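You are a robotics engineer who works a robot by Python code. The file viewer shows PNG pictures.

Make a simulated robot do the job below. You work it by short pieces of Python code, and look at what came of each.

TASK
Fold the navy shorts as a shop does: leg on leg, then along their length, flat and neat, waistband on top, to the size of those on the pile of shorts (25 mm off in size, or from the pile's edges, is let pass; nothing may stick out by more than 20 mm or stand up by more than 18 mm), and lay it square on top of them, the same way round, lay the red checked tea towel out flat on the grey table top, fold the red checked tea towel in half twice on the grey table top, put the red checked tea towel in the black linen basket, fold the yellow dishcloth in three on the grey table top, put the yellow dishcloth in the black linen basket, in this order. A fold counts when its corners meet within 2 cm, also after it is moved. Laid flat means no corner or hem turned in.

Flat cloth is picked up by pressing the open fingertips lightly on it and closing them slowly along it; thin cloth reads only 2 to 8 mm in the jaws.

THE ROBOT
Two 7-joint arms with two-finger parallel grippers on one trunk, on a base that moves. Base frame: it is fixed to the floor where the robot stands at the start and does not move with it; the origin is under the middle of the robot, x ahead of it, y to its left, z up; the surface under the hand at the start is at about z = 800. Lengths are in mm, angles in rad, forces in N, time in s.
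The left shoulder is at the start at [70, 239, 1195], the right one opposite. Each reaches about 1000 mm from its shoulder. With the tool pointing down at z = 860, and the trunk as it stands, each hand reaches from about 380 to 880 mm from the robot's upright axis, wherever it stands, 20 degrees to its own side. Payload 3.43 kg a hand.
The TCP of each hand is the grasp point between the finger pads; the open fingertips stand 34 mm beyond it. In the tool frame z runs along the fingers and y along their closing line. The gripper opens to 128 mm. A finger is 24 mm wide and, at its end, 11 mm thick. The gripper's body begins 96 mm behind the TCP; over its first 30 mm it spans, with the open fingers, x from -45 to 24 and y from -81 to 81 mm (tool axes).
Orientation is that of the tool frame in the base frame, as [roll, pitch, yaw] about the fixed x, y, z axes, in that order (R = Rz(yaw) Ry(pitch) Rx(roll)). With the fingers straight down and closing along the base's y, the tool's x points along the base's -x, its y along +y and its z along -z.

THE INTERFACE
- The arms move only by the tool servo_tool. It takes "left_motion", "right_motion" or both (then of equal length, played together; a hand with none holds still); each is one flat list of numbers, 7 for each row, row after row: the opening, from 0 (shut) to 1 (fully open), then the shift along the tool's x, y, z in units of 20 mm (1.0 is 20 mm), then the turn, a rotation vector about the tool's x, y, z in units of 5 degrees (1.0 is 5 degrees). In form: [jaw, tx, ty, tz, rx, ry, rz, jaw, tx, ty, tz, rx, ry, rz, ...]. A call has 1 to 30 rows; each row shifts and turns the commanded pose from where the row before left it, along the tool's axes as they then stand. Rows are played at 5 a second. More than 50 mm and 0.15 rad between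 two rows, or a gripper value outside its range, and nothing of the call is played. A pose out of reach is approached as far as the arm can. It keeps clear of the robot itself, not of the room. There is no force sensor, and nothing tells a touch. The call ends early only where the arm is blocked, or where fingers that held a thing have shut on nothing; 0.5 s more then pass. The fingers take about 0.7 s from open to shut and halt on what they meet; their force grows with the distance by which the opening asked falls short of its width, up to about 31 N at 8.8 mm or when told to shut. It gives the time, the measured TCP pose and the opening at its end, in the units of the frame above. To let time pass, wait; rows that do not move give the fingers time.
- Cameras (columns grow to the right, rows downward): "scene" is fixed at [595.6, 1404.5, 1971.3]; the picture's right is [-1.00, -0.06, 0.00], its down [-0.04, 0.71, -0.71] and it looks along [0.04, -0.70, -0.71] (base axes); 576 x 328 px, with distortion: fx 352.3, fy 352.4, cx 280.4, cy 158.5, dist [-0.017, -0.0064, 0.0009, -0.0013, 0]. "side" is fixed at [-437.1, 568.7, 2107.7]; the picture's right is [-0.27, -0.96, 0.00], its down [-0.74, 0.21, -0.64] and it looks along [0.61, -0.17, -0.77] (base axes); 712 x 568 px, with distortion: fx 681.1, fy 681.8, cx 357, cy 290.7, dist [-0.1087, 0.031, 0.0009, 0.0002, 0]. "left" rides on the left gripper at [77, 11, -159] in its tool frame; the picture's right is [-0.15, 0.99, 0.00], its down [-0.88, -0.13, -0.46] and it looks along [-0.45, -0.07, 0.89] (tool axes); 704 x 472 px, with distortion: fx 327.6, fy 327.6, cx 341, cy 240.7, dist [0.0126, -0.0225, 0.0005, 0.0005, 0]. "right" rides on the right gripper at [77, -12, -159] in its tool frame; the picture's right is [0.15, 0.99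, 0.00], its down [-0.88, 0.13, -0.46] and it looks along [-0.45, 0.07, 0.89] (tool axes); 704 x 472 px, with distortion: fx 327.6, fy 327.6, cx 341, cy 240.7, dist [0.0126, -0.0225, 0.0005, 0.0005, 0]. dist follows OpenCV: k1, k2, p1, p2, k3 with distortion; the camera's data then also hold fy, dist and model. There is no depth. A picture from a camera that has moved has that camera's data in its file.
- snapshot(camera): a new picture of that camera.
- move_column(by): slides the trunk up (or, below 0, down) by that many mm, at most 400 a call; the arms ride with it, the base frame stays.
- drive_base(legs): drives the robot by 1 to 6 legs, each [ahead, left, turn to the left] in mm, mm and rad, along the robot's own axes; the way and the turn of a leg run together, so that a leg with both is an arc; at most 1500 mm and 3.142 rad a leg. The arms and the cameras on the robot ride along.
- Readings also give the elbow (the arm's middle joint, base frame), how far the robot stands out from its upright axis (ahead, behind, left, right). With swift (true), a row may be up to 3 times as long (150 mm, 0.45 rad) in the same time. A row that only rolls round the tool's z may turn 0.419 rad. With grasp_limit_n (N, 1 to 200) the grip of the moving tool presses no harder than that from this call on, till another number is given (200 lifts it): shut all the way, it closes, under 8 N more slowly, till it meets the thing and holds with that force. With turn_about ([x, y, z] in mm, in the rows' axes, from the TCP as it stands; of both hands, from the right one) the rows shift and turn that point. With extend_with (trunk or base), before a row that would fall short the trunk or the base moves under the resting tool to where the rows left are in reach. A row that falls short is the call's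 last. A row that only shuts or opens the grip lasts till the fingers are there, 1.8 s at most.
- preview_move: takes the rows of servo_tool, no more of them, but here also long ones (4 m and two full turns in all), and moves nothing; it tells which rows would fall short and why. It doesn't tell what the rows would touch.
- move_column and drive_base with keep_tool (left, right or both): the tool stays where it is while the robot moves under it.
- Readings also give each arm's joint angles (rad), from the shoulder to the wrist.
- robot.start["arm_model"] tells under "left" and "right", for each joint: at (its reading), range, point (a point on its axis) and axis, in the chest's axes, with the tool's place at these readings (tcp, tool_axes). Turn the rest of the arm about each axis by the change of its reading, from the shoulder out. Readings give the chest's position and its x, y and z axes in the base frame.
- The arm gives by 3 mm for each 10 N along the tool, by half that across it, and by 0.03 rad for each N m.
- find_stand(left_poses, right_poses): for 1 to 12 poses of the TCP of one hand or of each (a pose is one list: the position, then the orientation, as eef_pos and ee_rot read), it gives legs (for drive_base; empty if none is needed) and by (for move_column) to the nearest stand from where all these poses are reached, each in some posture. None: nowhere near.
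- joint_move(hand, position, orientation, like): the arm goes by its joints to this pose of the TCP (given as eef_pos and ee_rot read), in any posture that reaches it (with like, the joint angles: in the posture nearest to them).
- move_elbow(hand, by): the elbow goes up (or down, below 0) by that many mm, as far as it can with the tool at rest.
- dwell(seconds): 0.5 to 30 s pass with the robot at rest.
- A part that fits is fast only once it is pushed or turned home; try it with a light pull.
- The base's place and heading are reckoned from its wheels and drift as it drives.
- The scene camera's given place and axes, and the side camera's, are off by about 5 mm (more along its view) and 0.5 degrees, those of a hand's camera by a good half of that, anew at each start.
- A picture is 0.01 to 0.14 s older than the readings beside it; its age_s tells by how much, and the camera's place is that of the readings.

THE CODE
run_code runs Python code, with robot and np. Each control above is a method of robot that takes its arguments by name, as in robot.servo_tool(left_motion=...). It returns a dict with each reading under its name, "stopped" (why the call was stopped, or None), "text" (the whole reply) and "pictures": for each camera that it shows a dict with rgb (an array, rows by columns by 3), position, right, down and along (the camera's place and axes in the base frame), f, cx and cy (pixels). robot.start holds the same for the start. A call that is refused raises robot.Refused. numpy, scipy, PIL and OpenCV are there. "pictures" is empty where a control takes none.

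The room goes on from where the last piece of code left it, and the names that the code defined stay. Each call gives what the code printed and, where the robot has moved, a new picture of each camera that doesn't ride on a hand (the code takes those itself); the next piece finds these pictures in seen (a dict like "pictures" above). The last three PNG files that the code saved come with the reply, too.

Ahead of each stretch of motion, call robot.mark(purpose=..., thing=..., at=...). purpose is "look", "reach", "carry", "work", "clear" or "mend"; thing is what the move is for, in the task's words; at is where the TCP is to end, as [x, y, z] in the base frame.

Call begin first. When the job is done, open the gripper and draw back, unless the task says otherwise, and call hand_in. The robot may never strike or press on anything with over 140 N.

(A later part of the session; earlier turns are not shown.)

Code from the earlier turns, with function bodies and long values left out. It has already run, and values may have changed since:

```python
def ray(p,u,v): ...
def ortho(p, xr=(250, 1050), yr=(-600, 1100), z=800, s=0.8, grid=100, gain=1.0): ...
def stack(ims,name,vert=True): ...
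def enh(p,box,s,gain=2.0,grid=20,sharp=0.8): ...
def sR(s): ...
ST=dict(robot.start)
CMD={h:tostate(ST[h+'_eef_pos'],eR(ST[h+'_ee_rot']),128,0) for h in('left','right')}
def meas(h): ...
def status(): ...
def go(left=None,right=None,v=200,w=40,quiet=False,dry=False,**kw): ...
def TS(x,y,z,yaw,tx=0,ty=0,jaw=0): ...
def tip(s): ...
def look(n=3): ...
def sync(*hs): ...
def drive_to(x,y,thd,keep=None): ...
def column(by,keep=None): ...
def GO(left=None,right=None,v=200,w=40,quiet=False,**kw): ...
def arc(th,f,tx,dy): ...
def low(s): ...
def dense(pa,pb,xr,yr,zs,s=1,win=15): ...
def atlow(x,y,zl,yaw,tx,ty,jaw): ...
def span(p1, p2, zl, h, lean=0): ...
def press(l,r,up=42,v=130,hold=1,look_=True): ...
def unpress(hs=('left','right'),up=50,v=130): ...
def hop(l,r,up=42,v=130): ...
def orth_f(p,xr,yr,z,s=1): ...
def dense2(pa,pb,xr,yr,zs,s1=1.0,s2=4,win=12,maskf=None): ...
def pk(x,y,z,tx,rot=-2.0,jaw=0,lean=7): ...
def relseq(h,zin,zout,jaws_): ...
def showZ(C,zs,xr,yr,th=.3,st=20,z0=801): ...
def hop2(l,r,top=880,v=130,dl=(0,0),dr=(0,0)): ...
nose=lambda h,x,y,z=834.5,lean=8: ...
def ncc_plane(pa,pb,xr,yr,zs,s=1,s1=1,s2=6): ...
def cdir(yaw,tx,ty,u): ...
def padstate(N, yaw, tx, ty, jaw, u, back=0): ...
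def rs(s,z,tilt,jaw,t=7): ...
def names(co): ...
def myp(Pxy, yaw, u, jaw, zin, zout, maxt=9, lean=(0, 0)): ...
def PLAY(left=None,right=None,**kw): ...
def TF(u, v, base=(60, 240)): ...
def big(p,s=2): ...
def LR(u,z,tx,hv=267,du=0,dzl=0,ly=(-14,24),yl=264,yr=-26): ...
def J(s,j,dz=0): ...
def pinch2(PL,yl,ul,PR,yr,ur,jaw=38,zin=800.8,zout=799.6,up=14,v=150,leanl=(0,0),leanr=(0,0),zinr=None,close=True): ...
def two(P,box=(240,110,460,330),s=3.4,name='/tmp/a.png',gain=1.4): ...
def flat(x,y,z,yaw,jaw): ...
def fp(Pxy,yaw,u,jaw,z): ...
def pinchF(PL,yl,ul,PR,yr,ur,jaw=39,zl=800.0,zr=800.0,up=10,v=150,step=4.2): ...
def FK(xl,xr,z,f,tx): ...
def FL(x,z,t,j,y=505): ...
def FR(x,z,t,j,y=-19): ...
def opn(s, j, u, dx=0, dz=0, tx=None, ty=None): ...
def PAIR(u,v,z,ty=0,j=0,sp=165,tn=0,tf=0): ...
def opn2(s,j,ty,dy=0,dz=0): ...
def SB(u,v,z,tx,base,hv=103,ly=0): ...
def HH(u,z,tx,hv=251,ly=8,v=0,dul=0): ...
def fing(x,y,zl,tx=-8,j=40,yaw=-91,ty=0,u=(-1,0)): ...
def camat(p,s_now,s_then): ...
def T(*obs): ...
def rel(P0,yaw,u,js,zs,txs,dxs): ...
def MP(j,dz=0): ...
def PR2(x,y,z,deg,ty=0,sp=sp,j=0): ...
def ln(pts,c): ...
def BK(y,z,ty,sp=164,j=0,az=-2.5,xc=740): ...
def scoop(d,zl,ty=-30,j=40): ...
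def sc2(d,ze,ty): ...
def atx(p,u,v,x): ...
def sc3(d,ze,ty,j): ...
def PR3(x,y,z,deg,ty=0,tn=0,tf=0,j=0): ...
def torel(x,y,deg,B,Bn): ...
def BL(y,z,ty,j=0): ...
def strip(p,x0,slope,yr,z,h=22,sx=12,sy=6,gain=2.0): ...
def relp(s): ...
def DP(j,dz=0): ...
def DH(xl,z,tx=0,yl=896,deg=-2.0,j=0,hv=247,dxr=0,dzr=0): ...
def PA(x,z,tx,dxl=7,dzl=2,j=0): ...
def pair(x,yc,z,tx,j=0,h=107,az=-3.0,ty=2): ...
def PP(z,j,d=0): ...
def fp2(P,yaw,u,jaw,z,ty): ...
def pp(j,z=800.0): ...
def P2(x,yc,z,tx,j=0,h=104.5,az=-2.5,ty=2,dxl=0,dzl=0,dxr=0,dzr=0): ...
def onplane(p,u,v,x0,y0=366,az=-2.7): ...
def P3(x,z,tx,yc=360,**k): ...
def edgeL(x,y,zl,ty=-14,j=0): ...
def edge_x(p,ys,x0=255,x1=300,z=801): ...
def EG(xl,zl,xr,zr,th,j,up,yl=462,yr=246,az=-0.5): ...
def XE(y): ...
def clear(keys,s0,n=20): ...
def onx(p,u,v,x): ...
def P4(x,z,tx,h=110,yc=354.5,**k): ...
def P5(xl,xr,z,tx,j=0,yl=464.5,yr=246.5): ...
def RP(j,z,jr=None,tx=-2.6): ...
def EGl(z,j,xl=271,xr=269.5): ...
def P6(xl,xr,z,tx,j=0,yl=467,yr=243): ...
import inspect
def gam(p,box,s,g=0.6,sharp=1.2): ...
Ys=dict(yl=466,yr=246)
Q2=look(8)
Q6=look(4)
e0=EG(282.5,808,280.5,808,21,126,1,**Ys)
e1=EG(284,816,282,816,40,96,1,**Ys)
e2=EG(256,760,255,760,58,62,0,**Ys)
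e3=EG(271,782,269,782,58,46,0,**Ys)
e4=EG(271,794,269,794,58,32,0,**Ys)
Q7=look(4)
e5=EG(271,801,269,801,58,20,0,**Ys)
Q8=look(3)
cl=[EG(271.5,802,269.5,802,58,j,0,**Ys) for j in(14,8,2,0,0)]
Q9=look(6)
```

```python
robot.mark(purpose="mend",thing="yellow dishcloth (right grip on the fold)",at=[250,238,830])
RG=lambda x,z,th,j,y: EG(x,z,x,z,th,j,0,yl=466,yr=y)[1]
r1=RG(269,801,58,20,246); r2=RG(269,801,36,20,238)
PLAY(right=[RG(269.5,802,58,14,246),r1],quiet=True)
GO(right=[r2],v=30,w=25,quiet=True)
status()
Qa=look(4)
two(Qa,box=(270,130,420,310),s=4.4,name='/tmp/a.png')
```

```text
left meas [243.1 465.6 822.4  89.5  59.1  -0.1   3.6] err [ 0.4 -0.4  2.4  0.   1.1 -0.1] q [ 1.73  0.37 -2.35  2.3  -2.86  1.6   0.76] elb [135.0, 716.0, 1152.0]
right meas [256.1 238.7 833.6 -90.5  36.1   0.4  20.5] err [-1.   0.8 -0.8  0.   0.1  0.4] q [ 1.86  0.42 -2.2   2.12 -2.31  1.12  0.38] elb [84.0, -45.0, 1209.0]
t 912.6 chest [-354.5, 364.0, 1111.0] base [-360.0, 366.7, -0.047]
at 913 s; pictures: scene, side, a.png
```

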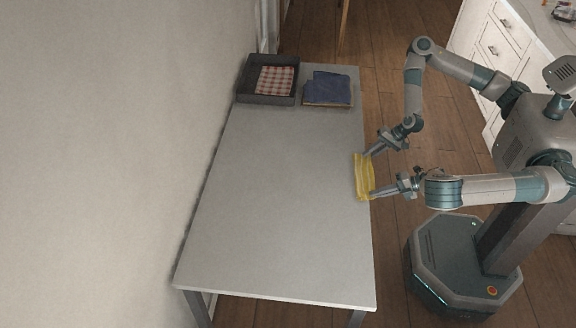

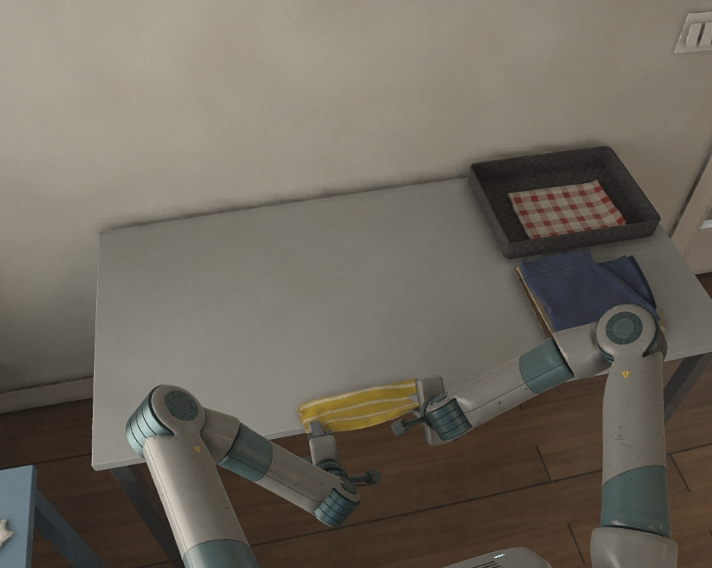

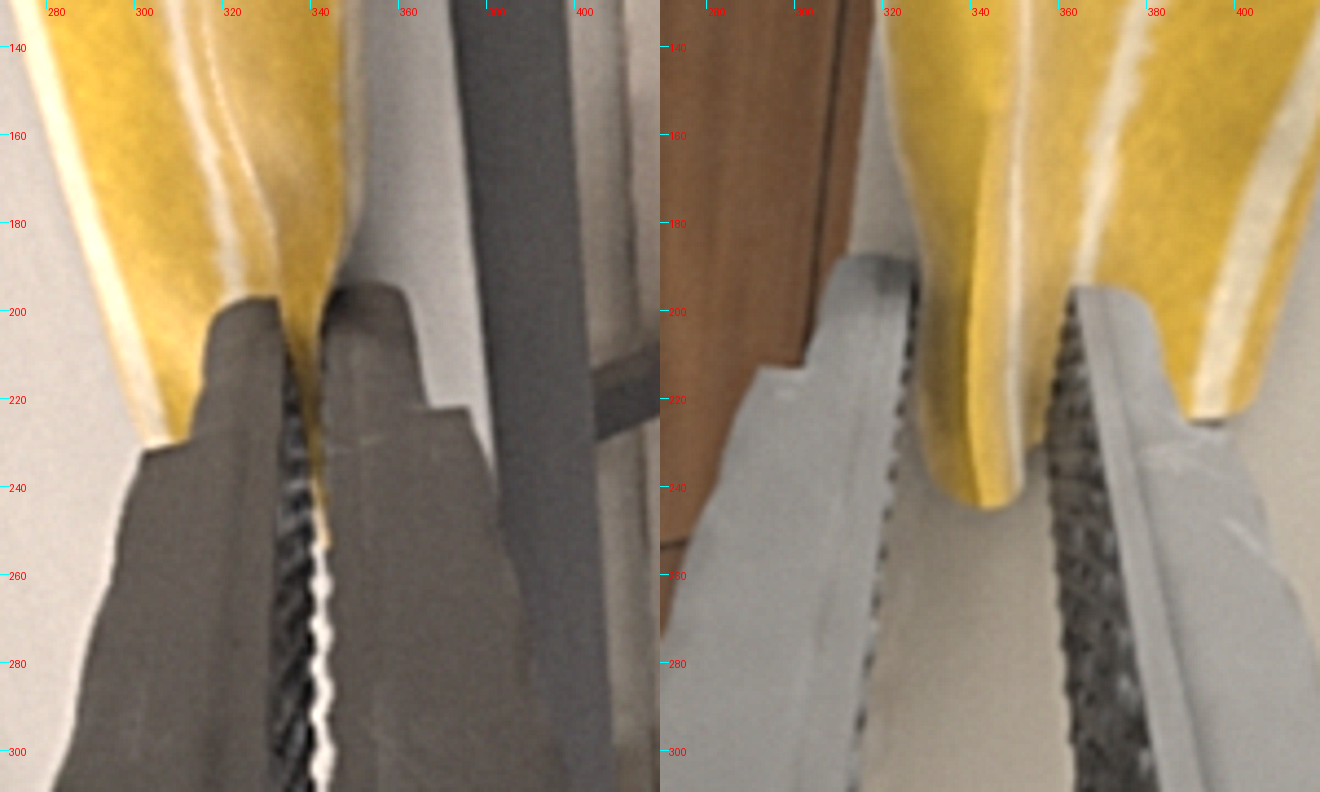

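```python
def aty(p,u,v,y):
    d=ray(p,u,v); return p['position']+d*(y-p['position'][1])/d[1]
for y in(221,223,225):
    X=aty(Qa['right'],342,245,y); m=meas('right'); print(X.round(1),'depth',round(float((tip(m)-X)@sR(m)[:,2]),1))
for y in(488,490):
    X=aty(Qa['left'],343,254,y); m=meas('left'); print(X.round(1),'depth',round(float((tip(m)-X)@sR(m)[:,2]),1))
stack([ortho(Qa['left'],(230,400),(380,530),803,4,20,1.3),ortho(Qa['right'],(230,400),(180,330),803,4,20,1.3)],'/tmp/c.png',vert=False)
```

```text
[269.1 221.  818.7] depth 14.5
[266.6 223.  821.7] depth 18.3
[264.1 225.  824.6] depth 22.1
[265.9 488.  811.1] depth 8.7
[269.1 490.  809.5] depth 5.2
at 913 s; pictures: c.png
```

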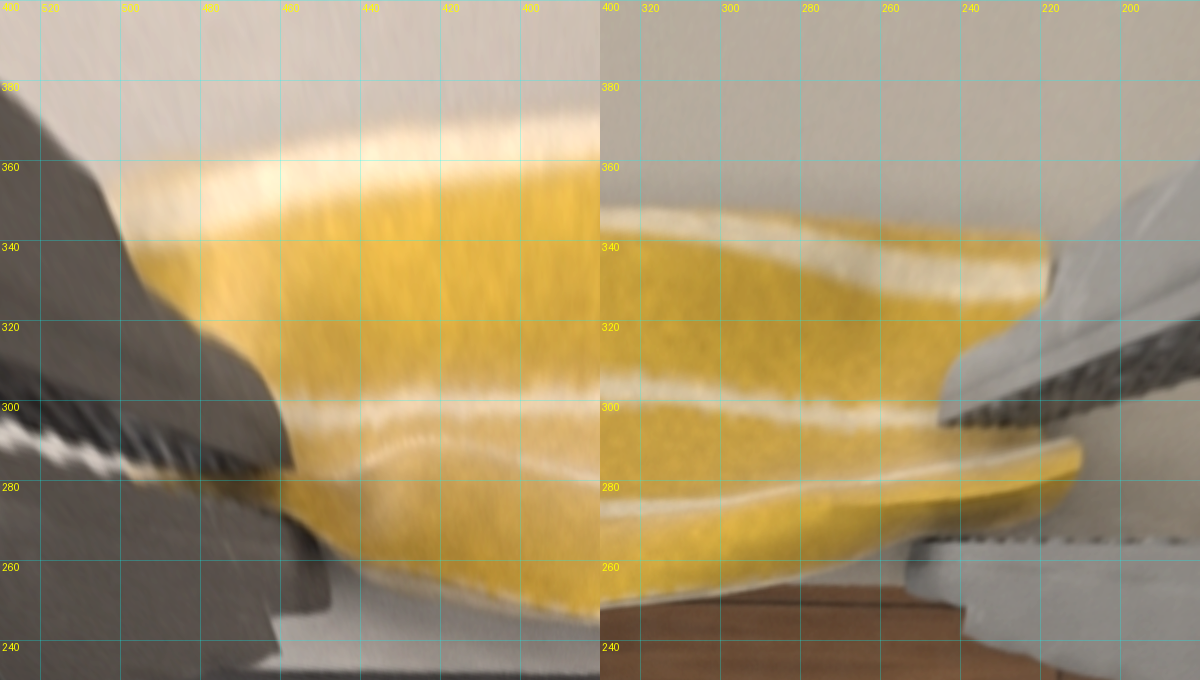

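```python
def dep(p,u,v,y,s):
    X=aty(p,u,v,y); return X.round(1),round(float((tip(s)-X)@sR(s)[:,2]),1)
for y in(486,488,490): print('L',dep(Q8['left'],345,263,y,e5[0]),dep(Q7['left'],378,256,y,e3[0]))
for y in(221,223,225): print('R',dep(Q8['right'],340,257,y,e5[1]),dep(Q9['right'],345,256,y,cl[-1][1]),dep(Q7['right'],303,256,y,e3[1]))
print(Q6['left']['position'],Q7['left']['position'],Q8['left']['position'])
two(Q6,box=(270,130,460,310),s=4,name='/tmp/a.png')
```

```text
L (array([255.3, 486. , 822.1]), 24.5) (array([254.3, 486. , 795.6]), 21.4)
L (array([258.3, 488. , 820.6]), 21.2) (array([257.1, 488. , 793.8]), 18.0)
L (array([261.2, 490. , 819. ]), 17.8) (array([260. , 490. , 791.9]), 14.6)
R (array([261.5, 221. , 817.3]), 15.0) (array([259.2, 221. , 813.4]), 14.8) (array([252.3, 221. , 793.5]), 20.2)
R (array([258.4, 223. , 818.9]), 18.5) (array([256., 223., 815.]), 18.4) (array([249.6, 223. , 795.5]), 23.7)
R (array([255.3, 225. , 820.6]), 22.0) (array([252.8, 225. , 816.6]), 21.9) (array([246.8, 225. , 797.5]), 27.1)
[144.32 387.86 951.98] [116.14 387.55 888.82] [109.64 387.95 897.22]
at 913 s; pictures: a.png
```

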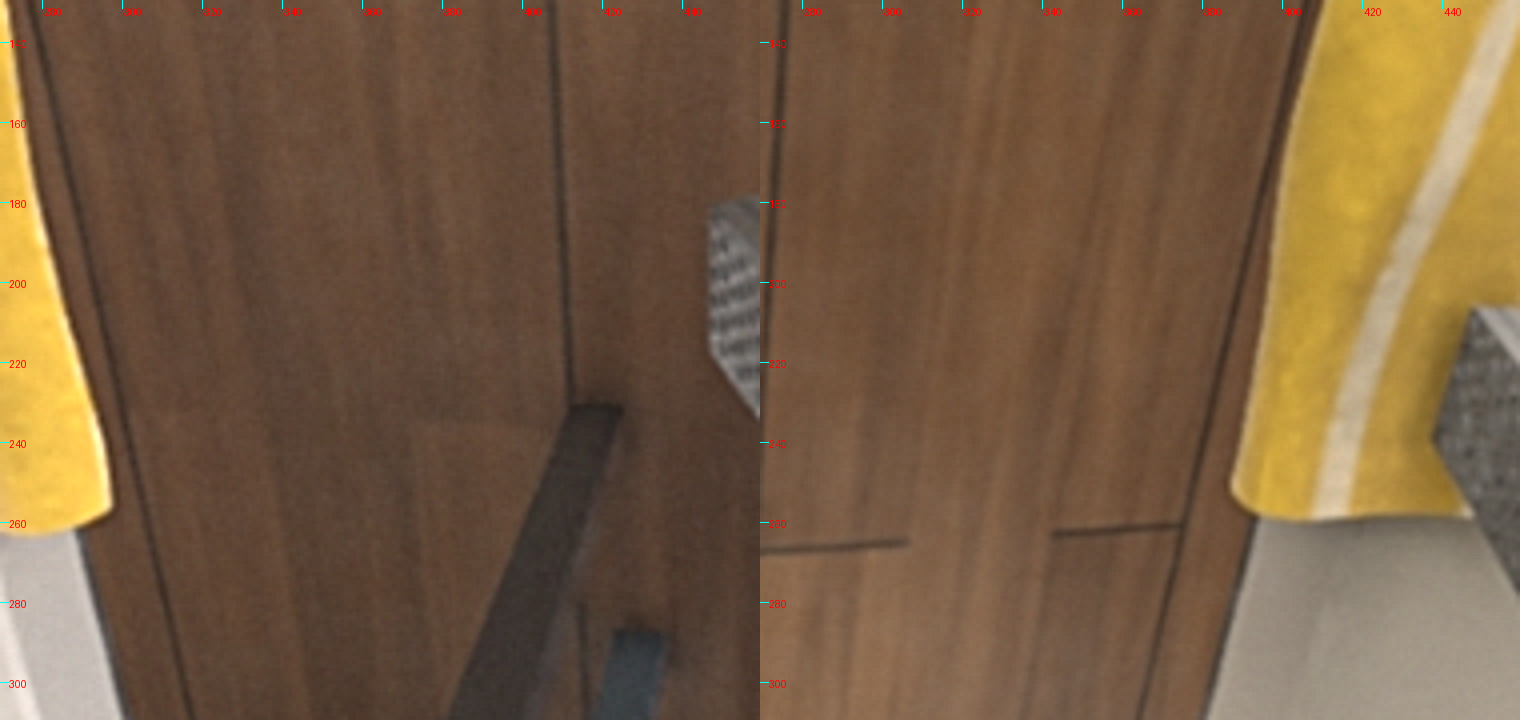

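```python
rc=[RG(270,801.5,36,j,238) for j in(14,8,2,0,0,0)]
PLAY(right=rc,quiet=True)
status()
Qb=look(4)
two(Qb,box=(290,150,400,290),s=6,name='/tmp/a.png')
```

```text
left meas [243.1 465.6 822.4  89.5  59.1  -0.1   3.6] err [ 0.4 -0.4  2.4  0.   1.1 -0.1] q [ 1.73  0.37 -2.35  2.3  -2.86  1.6   0.76] elb [135.0, 716.0, 1152.0]
right meas [251.2 238.8 832.9 -90.5  37.1   0.3   4. ] err [ 1.2  0.8  3.9 -0.   1.1  0.3] q [ 1.85  0.42 -2.2   2.14 -2.35  1.15  0.4 ] elb [84.0, -46.0, 1205.0]
t 913.9 chest [-355.3, 364.1, 1111.1] base [-360.0, 366.7, -0.047]
at 914 s; pictures: scene, side, a.png
```

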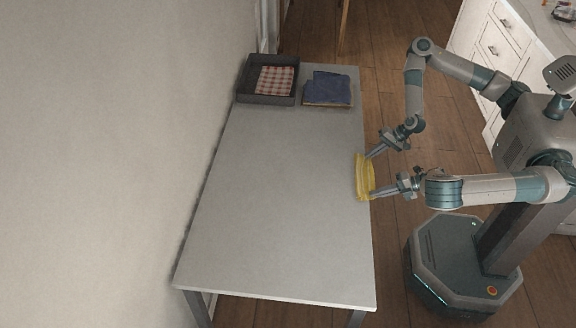

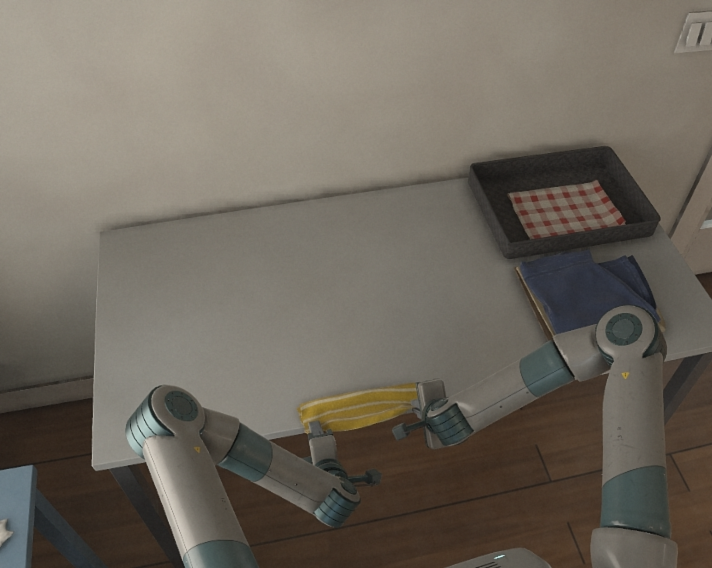

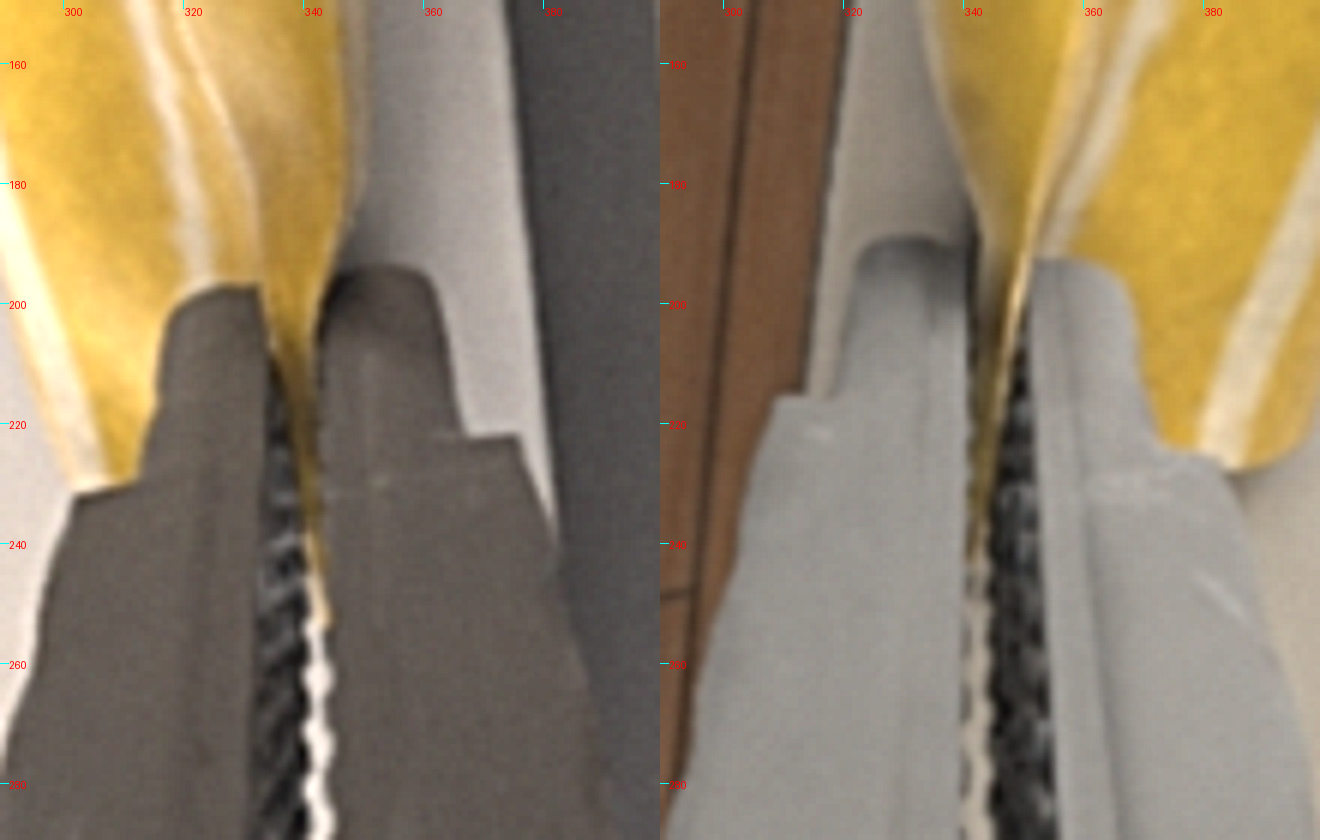

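```python
def HP(x,z,txl,txr=None,yl=466,yr=238,j=0,az=-0.5,dxr=-1.5):
    return TS(x,yl,z,90+az,txl,0,j),TS(x+dxr,yr,z,-90+az,txl if txr is None else txr,0,j)
robot.mark(purpose="carry",thing="yellow dishcloth",at=[700,-225,860])
h=[HP(272,815,52,36),HP(280,845,36,30),HP(300,895,20,20)]
GO(left=[k[0] for k in h],right=[k[1] for k in h],v=70,w=25,quiet=True)
status()
Qc=look(4)
stack([big(Qc['left'],1.2),big(Qc['right'],1.2)],'/tmp/a.png',vert=False)
stack([enh(Qc['scene'],(320,110,440,230),6,gain=1.4),enh(Qc['side'],(270,320,450,440),6,gain=1.4)],'/tmp/b.png',vert=False)
```

```text
left meas [287.4 466.4 926.5  89.4  20.1  -0.    3.2] err [-1.   0.4 -0.4 -0.1  0.1 -0. ] q [ 2.04  0.49 -2.1   1.92 -1.65  1.11 -0.12] elb [87.0, 762.0, 1271.0]
right meas [286.8 239.5 926.2 -90.5  19.9   0.2   3.2] err [-0.1  1.5 -0.7  0.  -0.1  0.2] q [ 2.04  0.41 -2.11  1.86 -1.6   1.05 -0.19] elb [61.0, -42.0, 1277.0]
t 916.5 chest [-353.6, 364.4, 1110.4] base [-360.0, 366.7, -0.047]
at 917 s; pictures: scene, side, a.png, b.png
```

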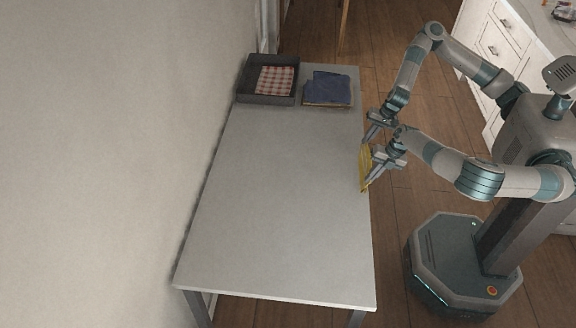

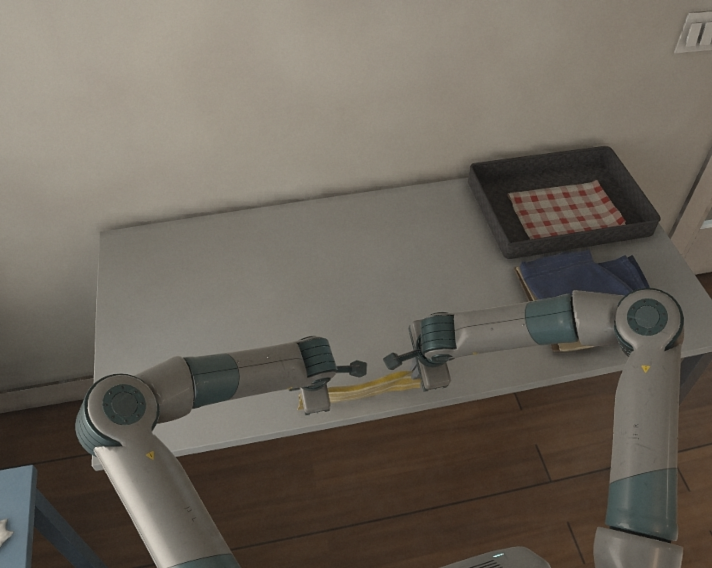

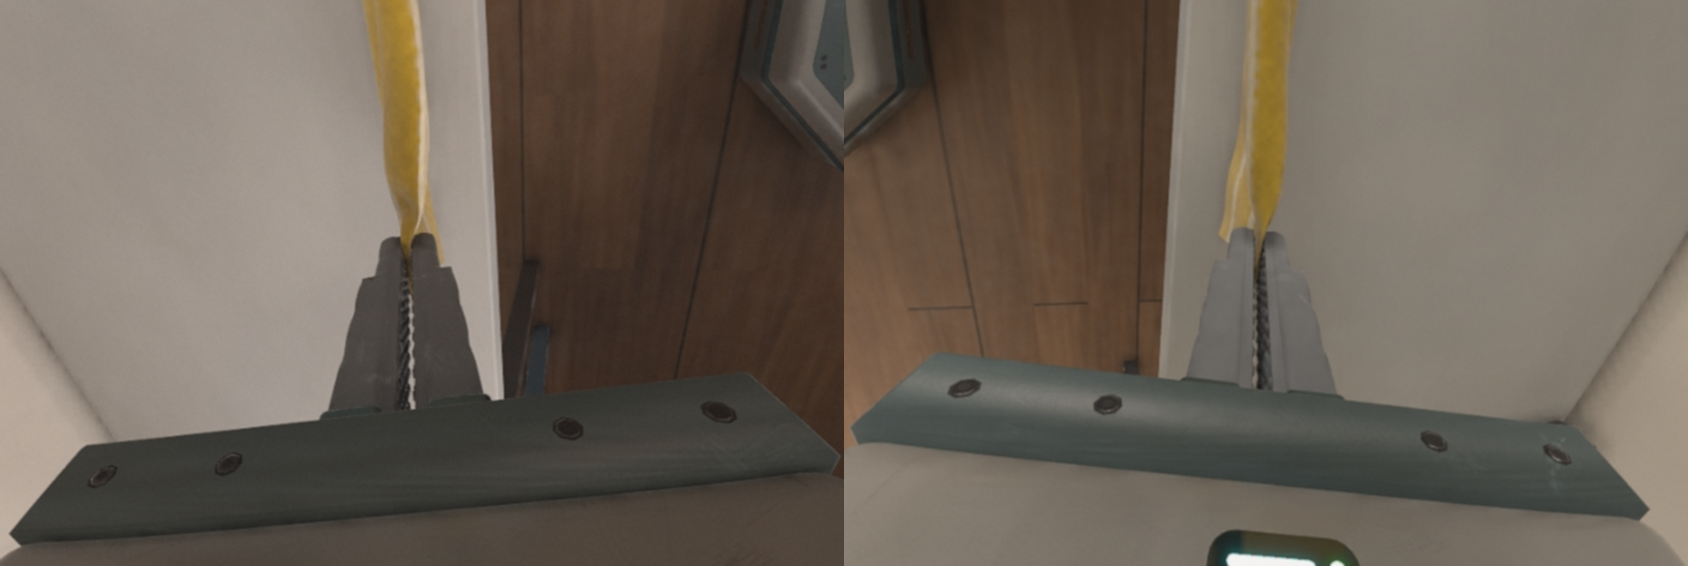

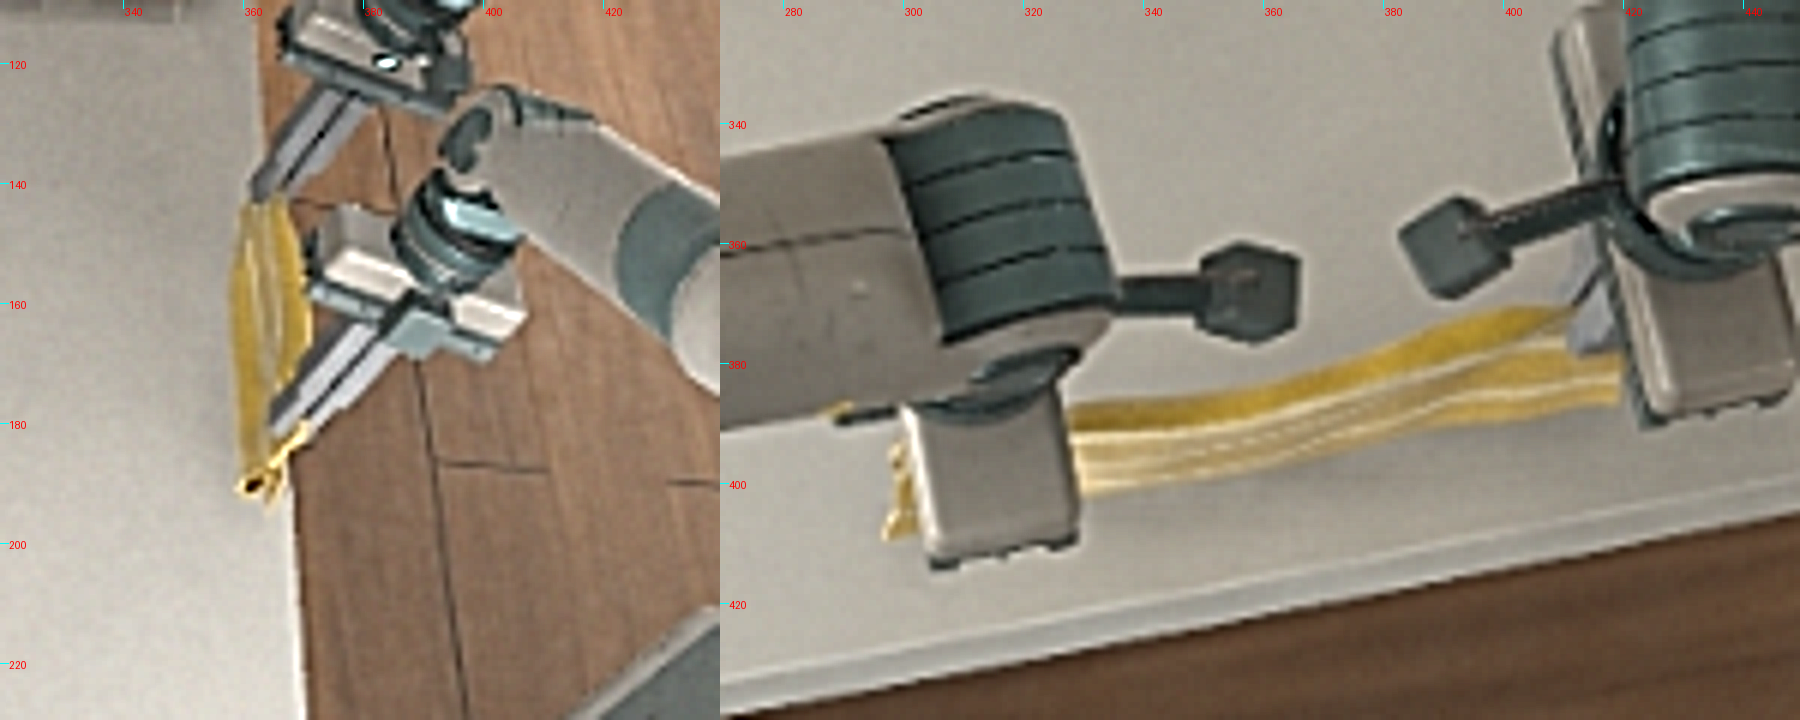

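```python
S=Q2['side']
ortho(S,(180,520),(150,560),806,3,20,1.5).save('/tmp/a.png')
ortho(Qc['side'],(150,1000),(-700,0),815,1.5,50,1.6).save('/tmp/b.png')
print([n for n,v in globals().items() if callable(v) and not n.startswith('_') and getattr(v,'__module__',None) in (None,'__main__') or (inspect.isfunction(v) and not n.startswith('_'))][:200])
```

```text
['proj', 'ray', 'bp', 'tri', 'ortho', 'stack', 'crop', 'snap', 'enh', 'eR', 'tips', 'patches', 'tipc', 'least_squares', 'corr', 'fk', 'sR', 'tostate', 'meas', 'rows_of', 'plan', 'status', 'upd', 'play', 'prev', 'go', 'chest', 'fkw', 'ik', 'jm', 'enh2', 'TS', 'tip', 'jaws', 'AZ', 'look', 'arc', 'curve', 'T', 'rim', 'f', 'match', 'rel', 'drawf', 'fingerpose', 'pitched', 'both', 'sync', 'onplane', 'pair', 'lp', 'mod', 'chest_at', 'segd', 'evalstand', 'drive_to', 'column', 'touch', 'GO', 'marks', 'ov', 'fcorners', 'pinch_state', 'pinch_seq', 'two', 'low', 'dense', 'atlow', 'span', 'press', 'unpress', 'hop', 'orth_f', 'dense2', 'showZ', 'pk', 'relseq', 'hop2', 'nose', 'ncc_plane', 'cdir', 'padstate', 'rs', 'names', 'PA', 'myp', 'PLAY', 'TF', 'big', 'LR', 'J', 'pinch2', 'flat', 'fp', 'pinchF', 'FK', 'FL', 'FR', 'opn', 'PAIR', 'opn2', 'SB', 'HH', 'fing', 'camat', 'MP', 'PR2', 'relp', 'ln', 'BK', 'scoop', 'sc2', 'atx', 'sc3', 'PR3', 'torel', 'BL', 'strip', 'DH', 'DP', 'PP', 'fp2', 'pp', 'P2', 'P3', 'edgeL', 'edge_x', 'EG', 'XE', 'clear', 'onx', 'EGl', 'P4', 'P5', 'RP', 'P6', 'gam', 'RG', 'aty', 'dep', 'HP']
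at 917 s; pictures: a.png, b.png
```

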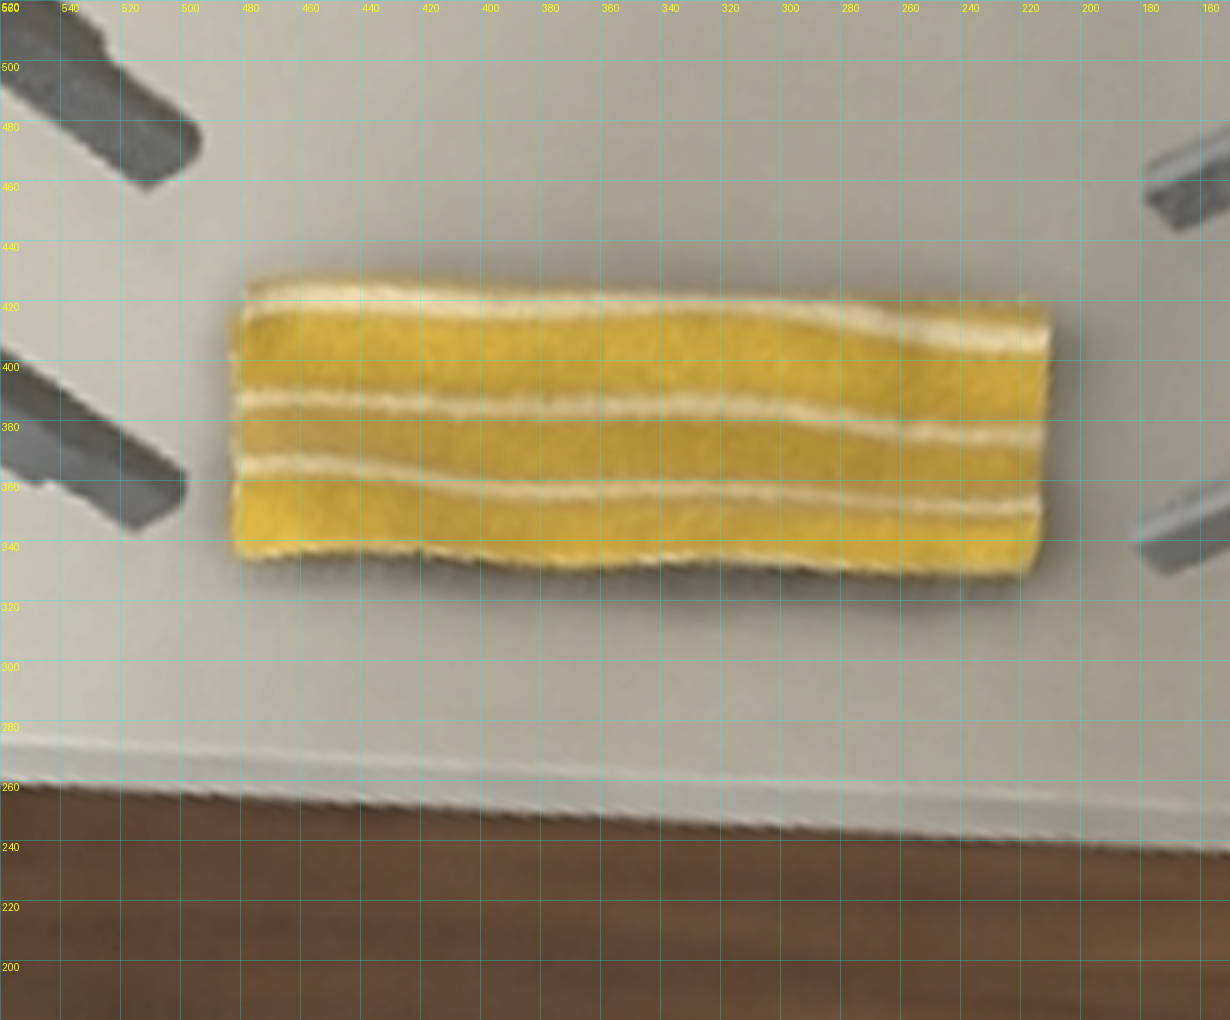

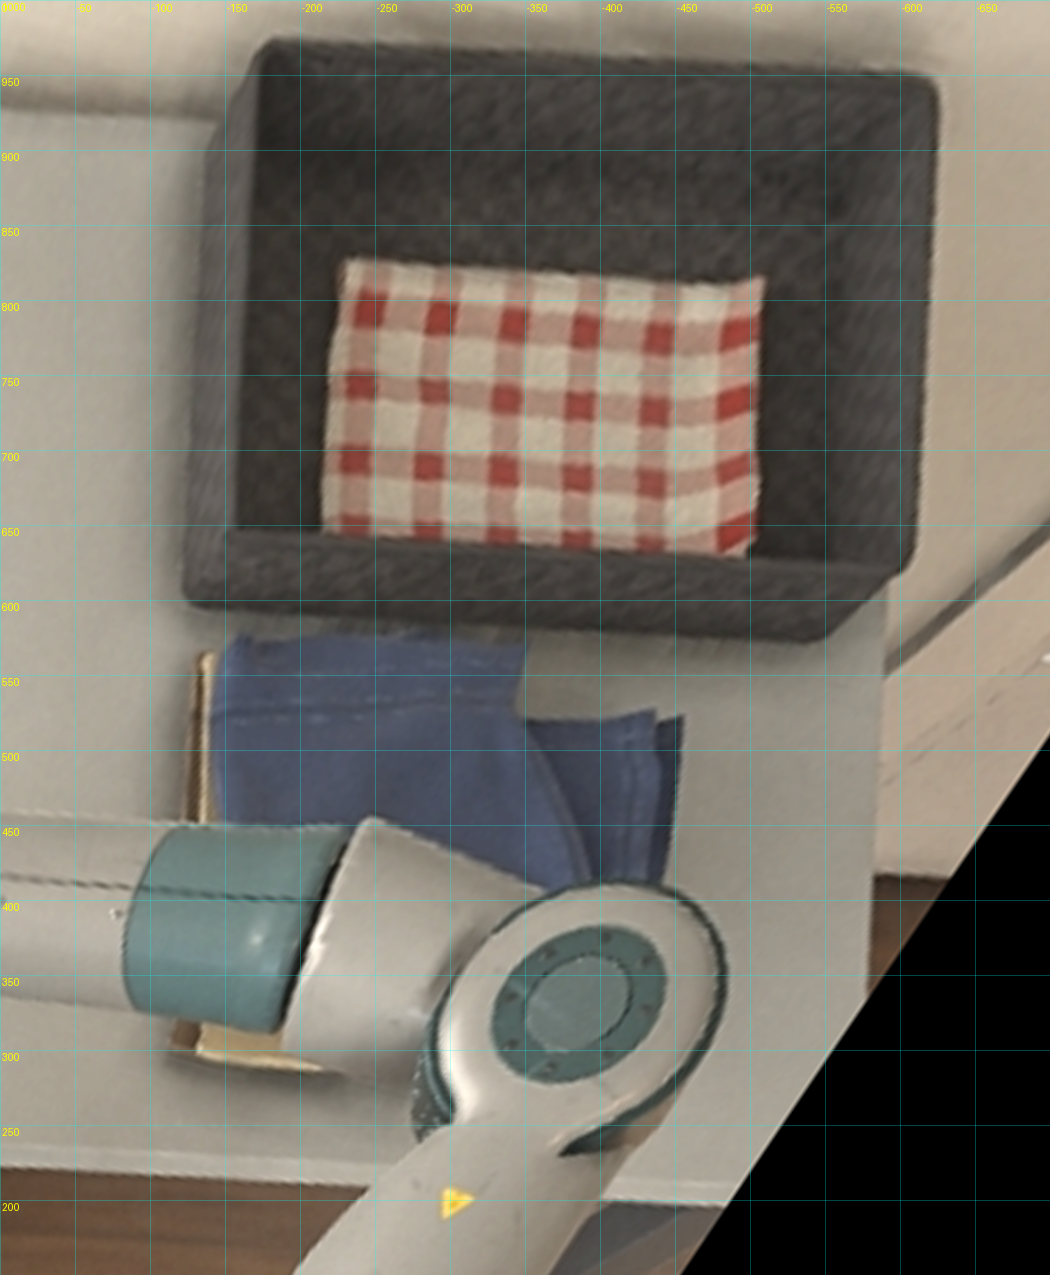

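```python
robot.mark(purpose="carry",thing="yellow dishcloth",at=[725,-217,858])
column(110)
D=np.array([-5+360,-265-366.7])
def LP(x,z,tx,j=0,yc=-331,az=0.3,off=(0,0),hh=114):
    a=np.radians(az); d=np.array([-np.sin(a),np.cos(a)])*hh
    return TS(x+d[0]-off[0],yc+d[1]-off[1],z,90+az,tx,0,j),TS(x-d[0]-off[0],yc-d[1]-off[1],z,-90+az,tx,0,j)
ks=[LP(800,960,20,off=D),LP(835,895,20,off=D),LP(780,850,26,off=D),LP(735,826,32,off=D),LP(700,850,32,30,off=D),LP(700,950,15,60,off=D)]
print(go(left=[k[0] for k in ks],right=[k[1] for k in ks],dry=True))
print({k:v for k,v in ST.items() if 'out' in k or 'ahead' in k})
```

```text
left meas [ 288.4  465.8 1035.    89.4   20.1   -0.     3.2] err [0. 0. 0. 0. 0. 0.] q [ 2.04  0.49 -2.1   1.92 -1.65  1.1  -0.12] elb [87.0, 760.0, 1382.0]
right meas [ 287.1  239.3 1035.4  -90.5   19.9    0.2    3.2] err [0. 0. 0. 0. 0. 0.] q [ 2.05  0.41 -2.12  1.86 -1.6   1.04 -0.18] elb [60.0, -40.0, 1390.0]
t 918.8 chest [-352.8, 364.3, 1219.8] base [-360.0, 366.7, -0.047]
preview 14 rows: every row is in reach
{'stopped': None, 'text': 'every row is in reach', 'every row is in reach': '', 'pictures': {}}
{'stands out': [680.0, 300.0, 500.0, 460.0], "left joints allow a turn about the tool's z of": [2.793, -3.142], "right joints allow a turn about the tool's z of": [3.142, -2.793], 'right hand out of reach, approached as far as the arm can': 'row 4 (row 4: joint 4 at its end (1 is at the shoulder); short by 32.0 mm and 0.122 rad)'}
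at 919 s; pictures: scene, side
```

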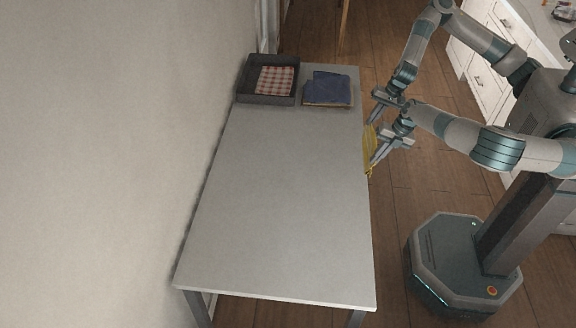

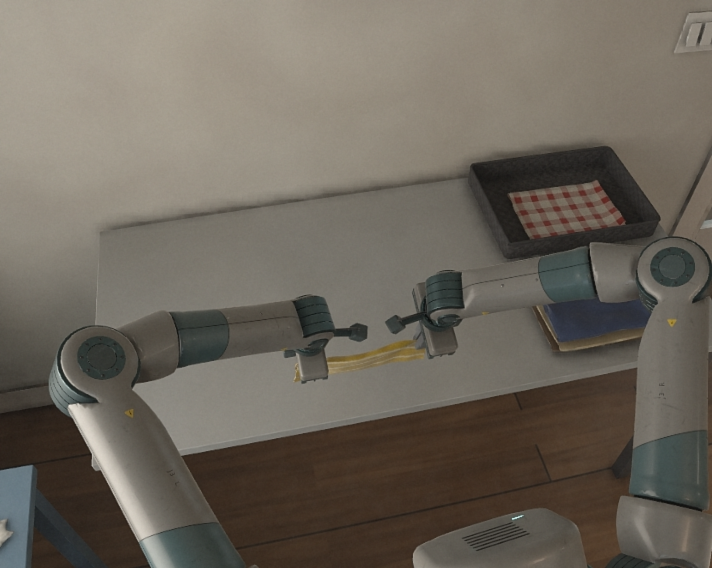

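```python
drive_to(-5,-265,np.degrees(ST['robot x, y, heading'][2]))
Qd=look(4)
stack([big(Qd['left'],1.2),big(Qd['right'],1.2)],'/tmp/a.png',vert=False)
stack([ortho(Qd['left'],(560,1000),(-400,-50),815,2,50,1.5),ortho(Qd['right'],(560,1000),(-620,-250),815,2,50,1.5)],'/tmp/b.png',vert=False)
```

```text
left meas [ 636.9 -141.4 1035.4   89.9   20.2    0.2    3.2] err [0. 0. 0. 0. 0. 0.] q [ 2.04  0.49 -2.1   1.92 -1.65  1.1  -0.12] elb [433.0, 151.0, 1382.0]
right meas [ 637.5 -368.1 1035.6  -89.9   19.9    0.4    3.2] err [0. 0. 0. 0. 0. 0.] q [ 2.05  0.41 -2.12  1.86 -1.6   1.04 -0.18] elb [413.0, -650.0, 1390.0]
t 923.2 chest [-3.2, -249.8, 1219.8] base [-9.5, -246.2, -0.038]
at 923 s; pictures: scene, side, a.png, b.png
```

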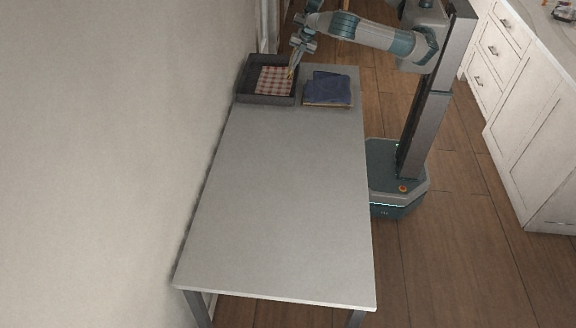

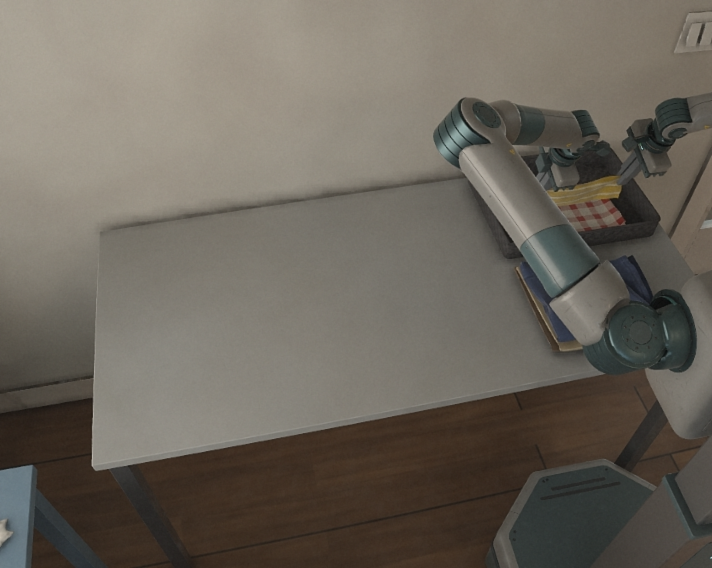

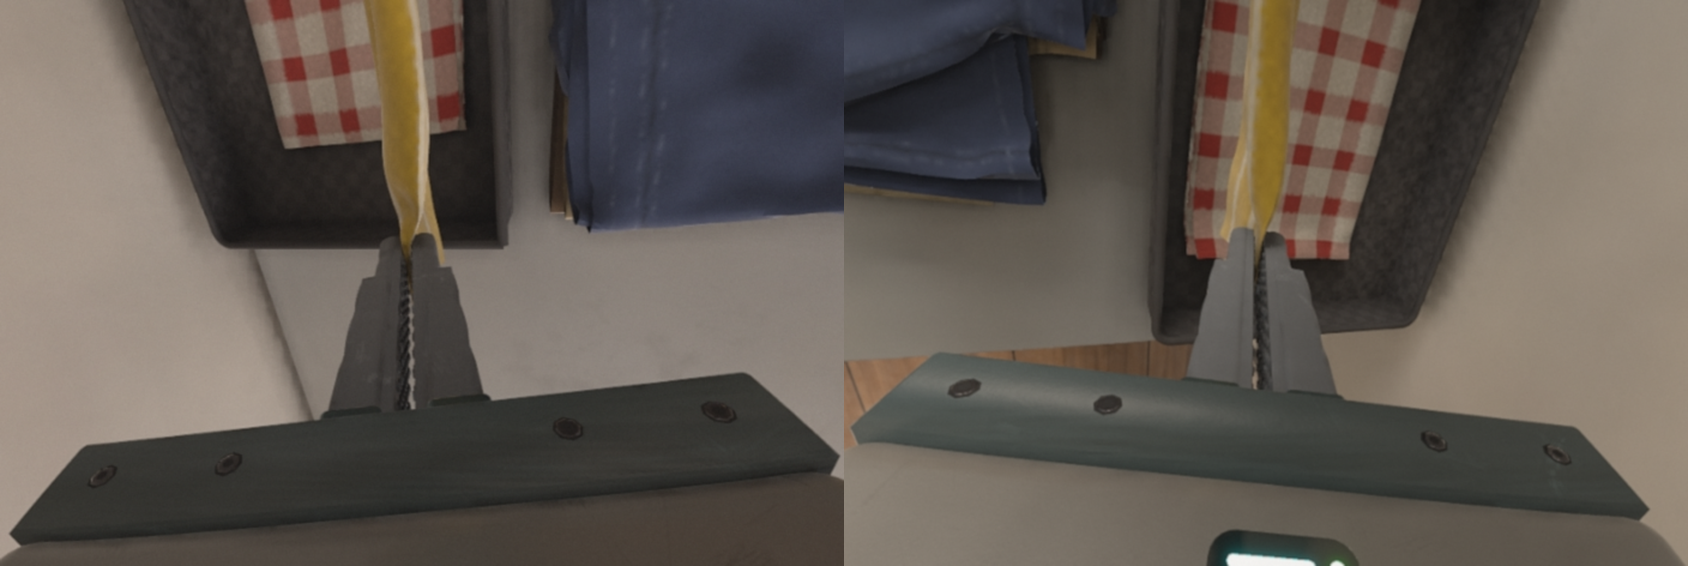

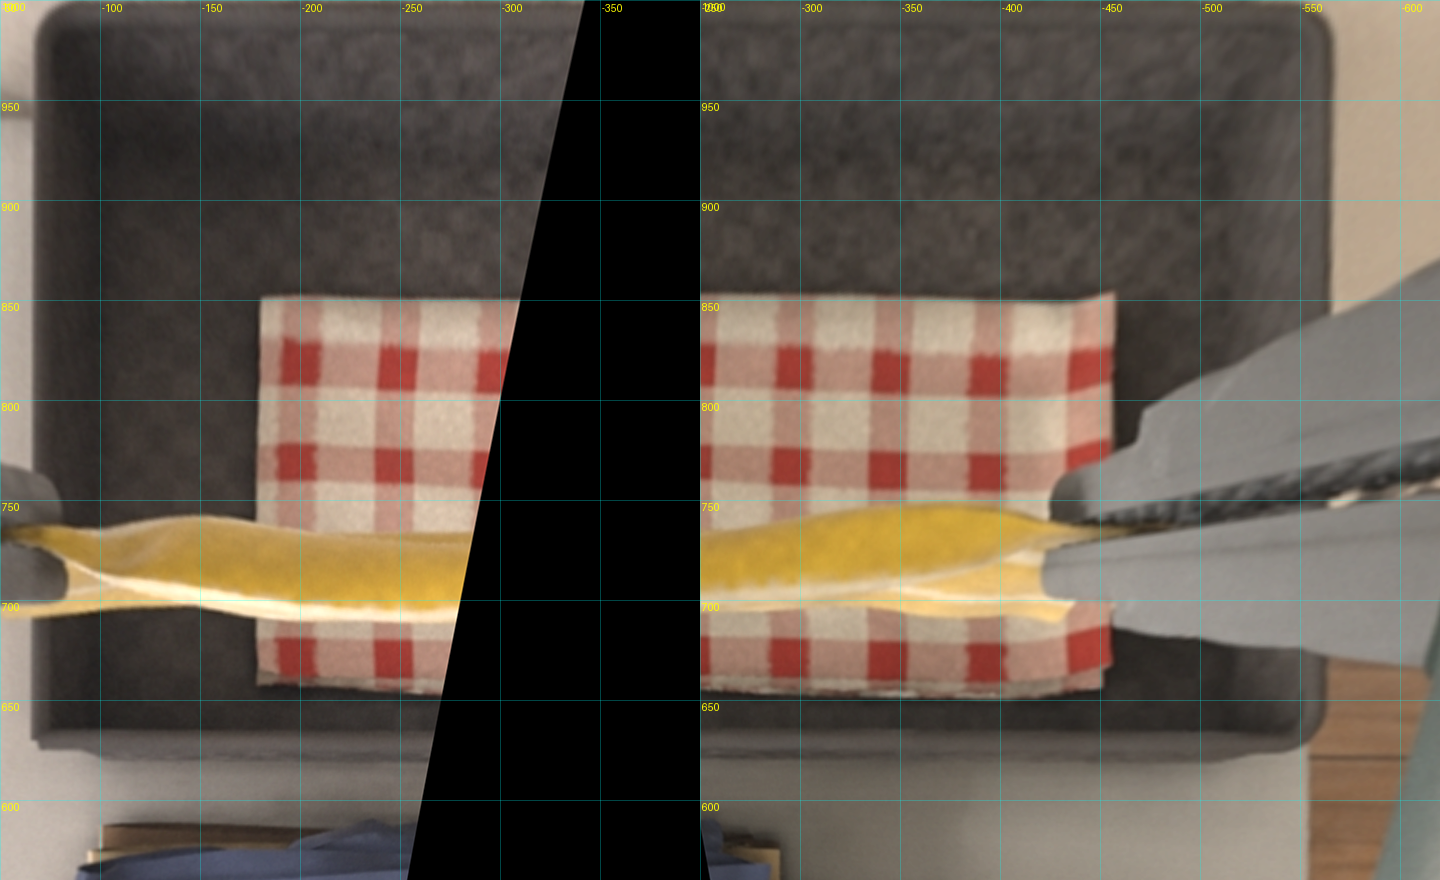

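```python
def LP(x,z,tx,j=0,yc=-316,az=0.0,hh=113.6,dzr=0):
    a=np.radians(az); d=np.array([-np.sin(a),np.cos(a)])*hh
    return TS(x+d[0],yc+d[1],z,90+az,tx,0,j),TS(x-d[0],yc-d[1],z+dzr,-90+az,tx,0,j)
print(tip(CMD['left']).round(1),tip(CMD['right']).round(1),CMD['left'][6],CMD['right'][6])
for hnd in CMD: CMD[hnd][6]=0
ks=[LP(760,985,19,yc=-298),LP(838,925,16)]
GO(left=[k[0] for k in ks],right=[k[1] for k in ks],v=130,w=25,quiet=True)
status()
Qe=look(4)
stack([big(Qe['left'],1.2),big(Qe['right'],1.2)],'/tmp/a.png',vert=False)
stack([ortho(Qe['left'],(600,950),(-400,-100),815,2.4,50,1.5),ortho(Qe['right'],(600,950),(-550,-250),815,2.4,50,1.5)],'/tmp/b.png',vert=False)
```

```text
[ 648.6 -141.3 1003.5] [ 649.1 -367.8 1003.6] 0.0 0.0
left meas [ 828.6 -202.   957.5   90.1   16.1   -0.1    3.2] err [-0.   0.4 -0.2  0.1  0.1 -0.1] q [ 1.7   0.14 -2.01  0.94 -1.42  1.12 -0.74] elb [497.0, 3.0, 1262.0]
right meas [ 828.8 -429.1  957.3  -89.7   15.9    0.1    3.2] err [ 0.2  0.5 -0.4  0.3 -0.1  0.1] q [ 1.72  0.26 -2.05  0.97 -1.37  1.07 -0.92] elb [469.0, -587.0, 1267.0]
t 926.4 chest [-2.1, -250.1, 1219.6] base [-9.5, -246.3, -0.038]
at 926 s; pictures: scene, side, a.png, b.png
```

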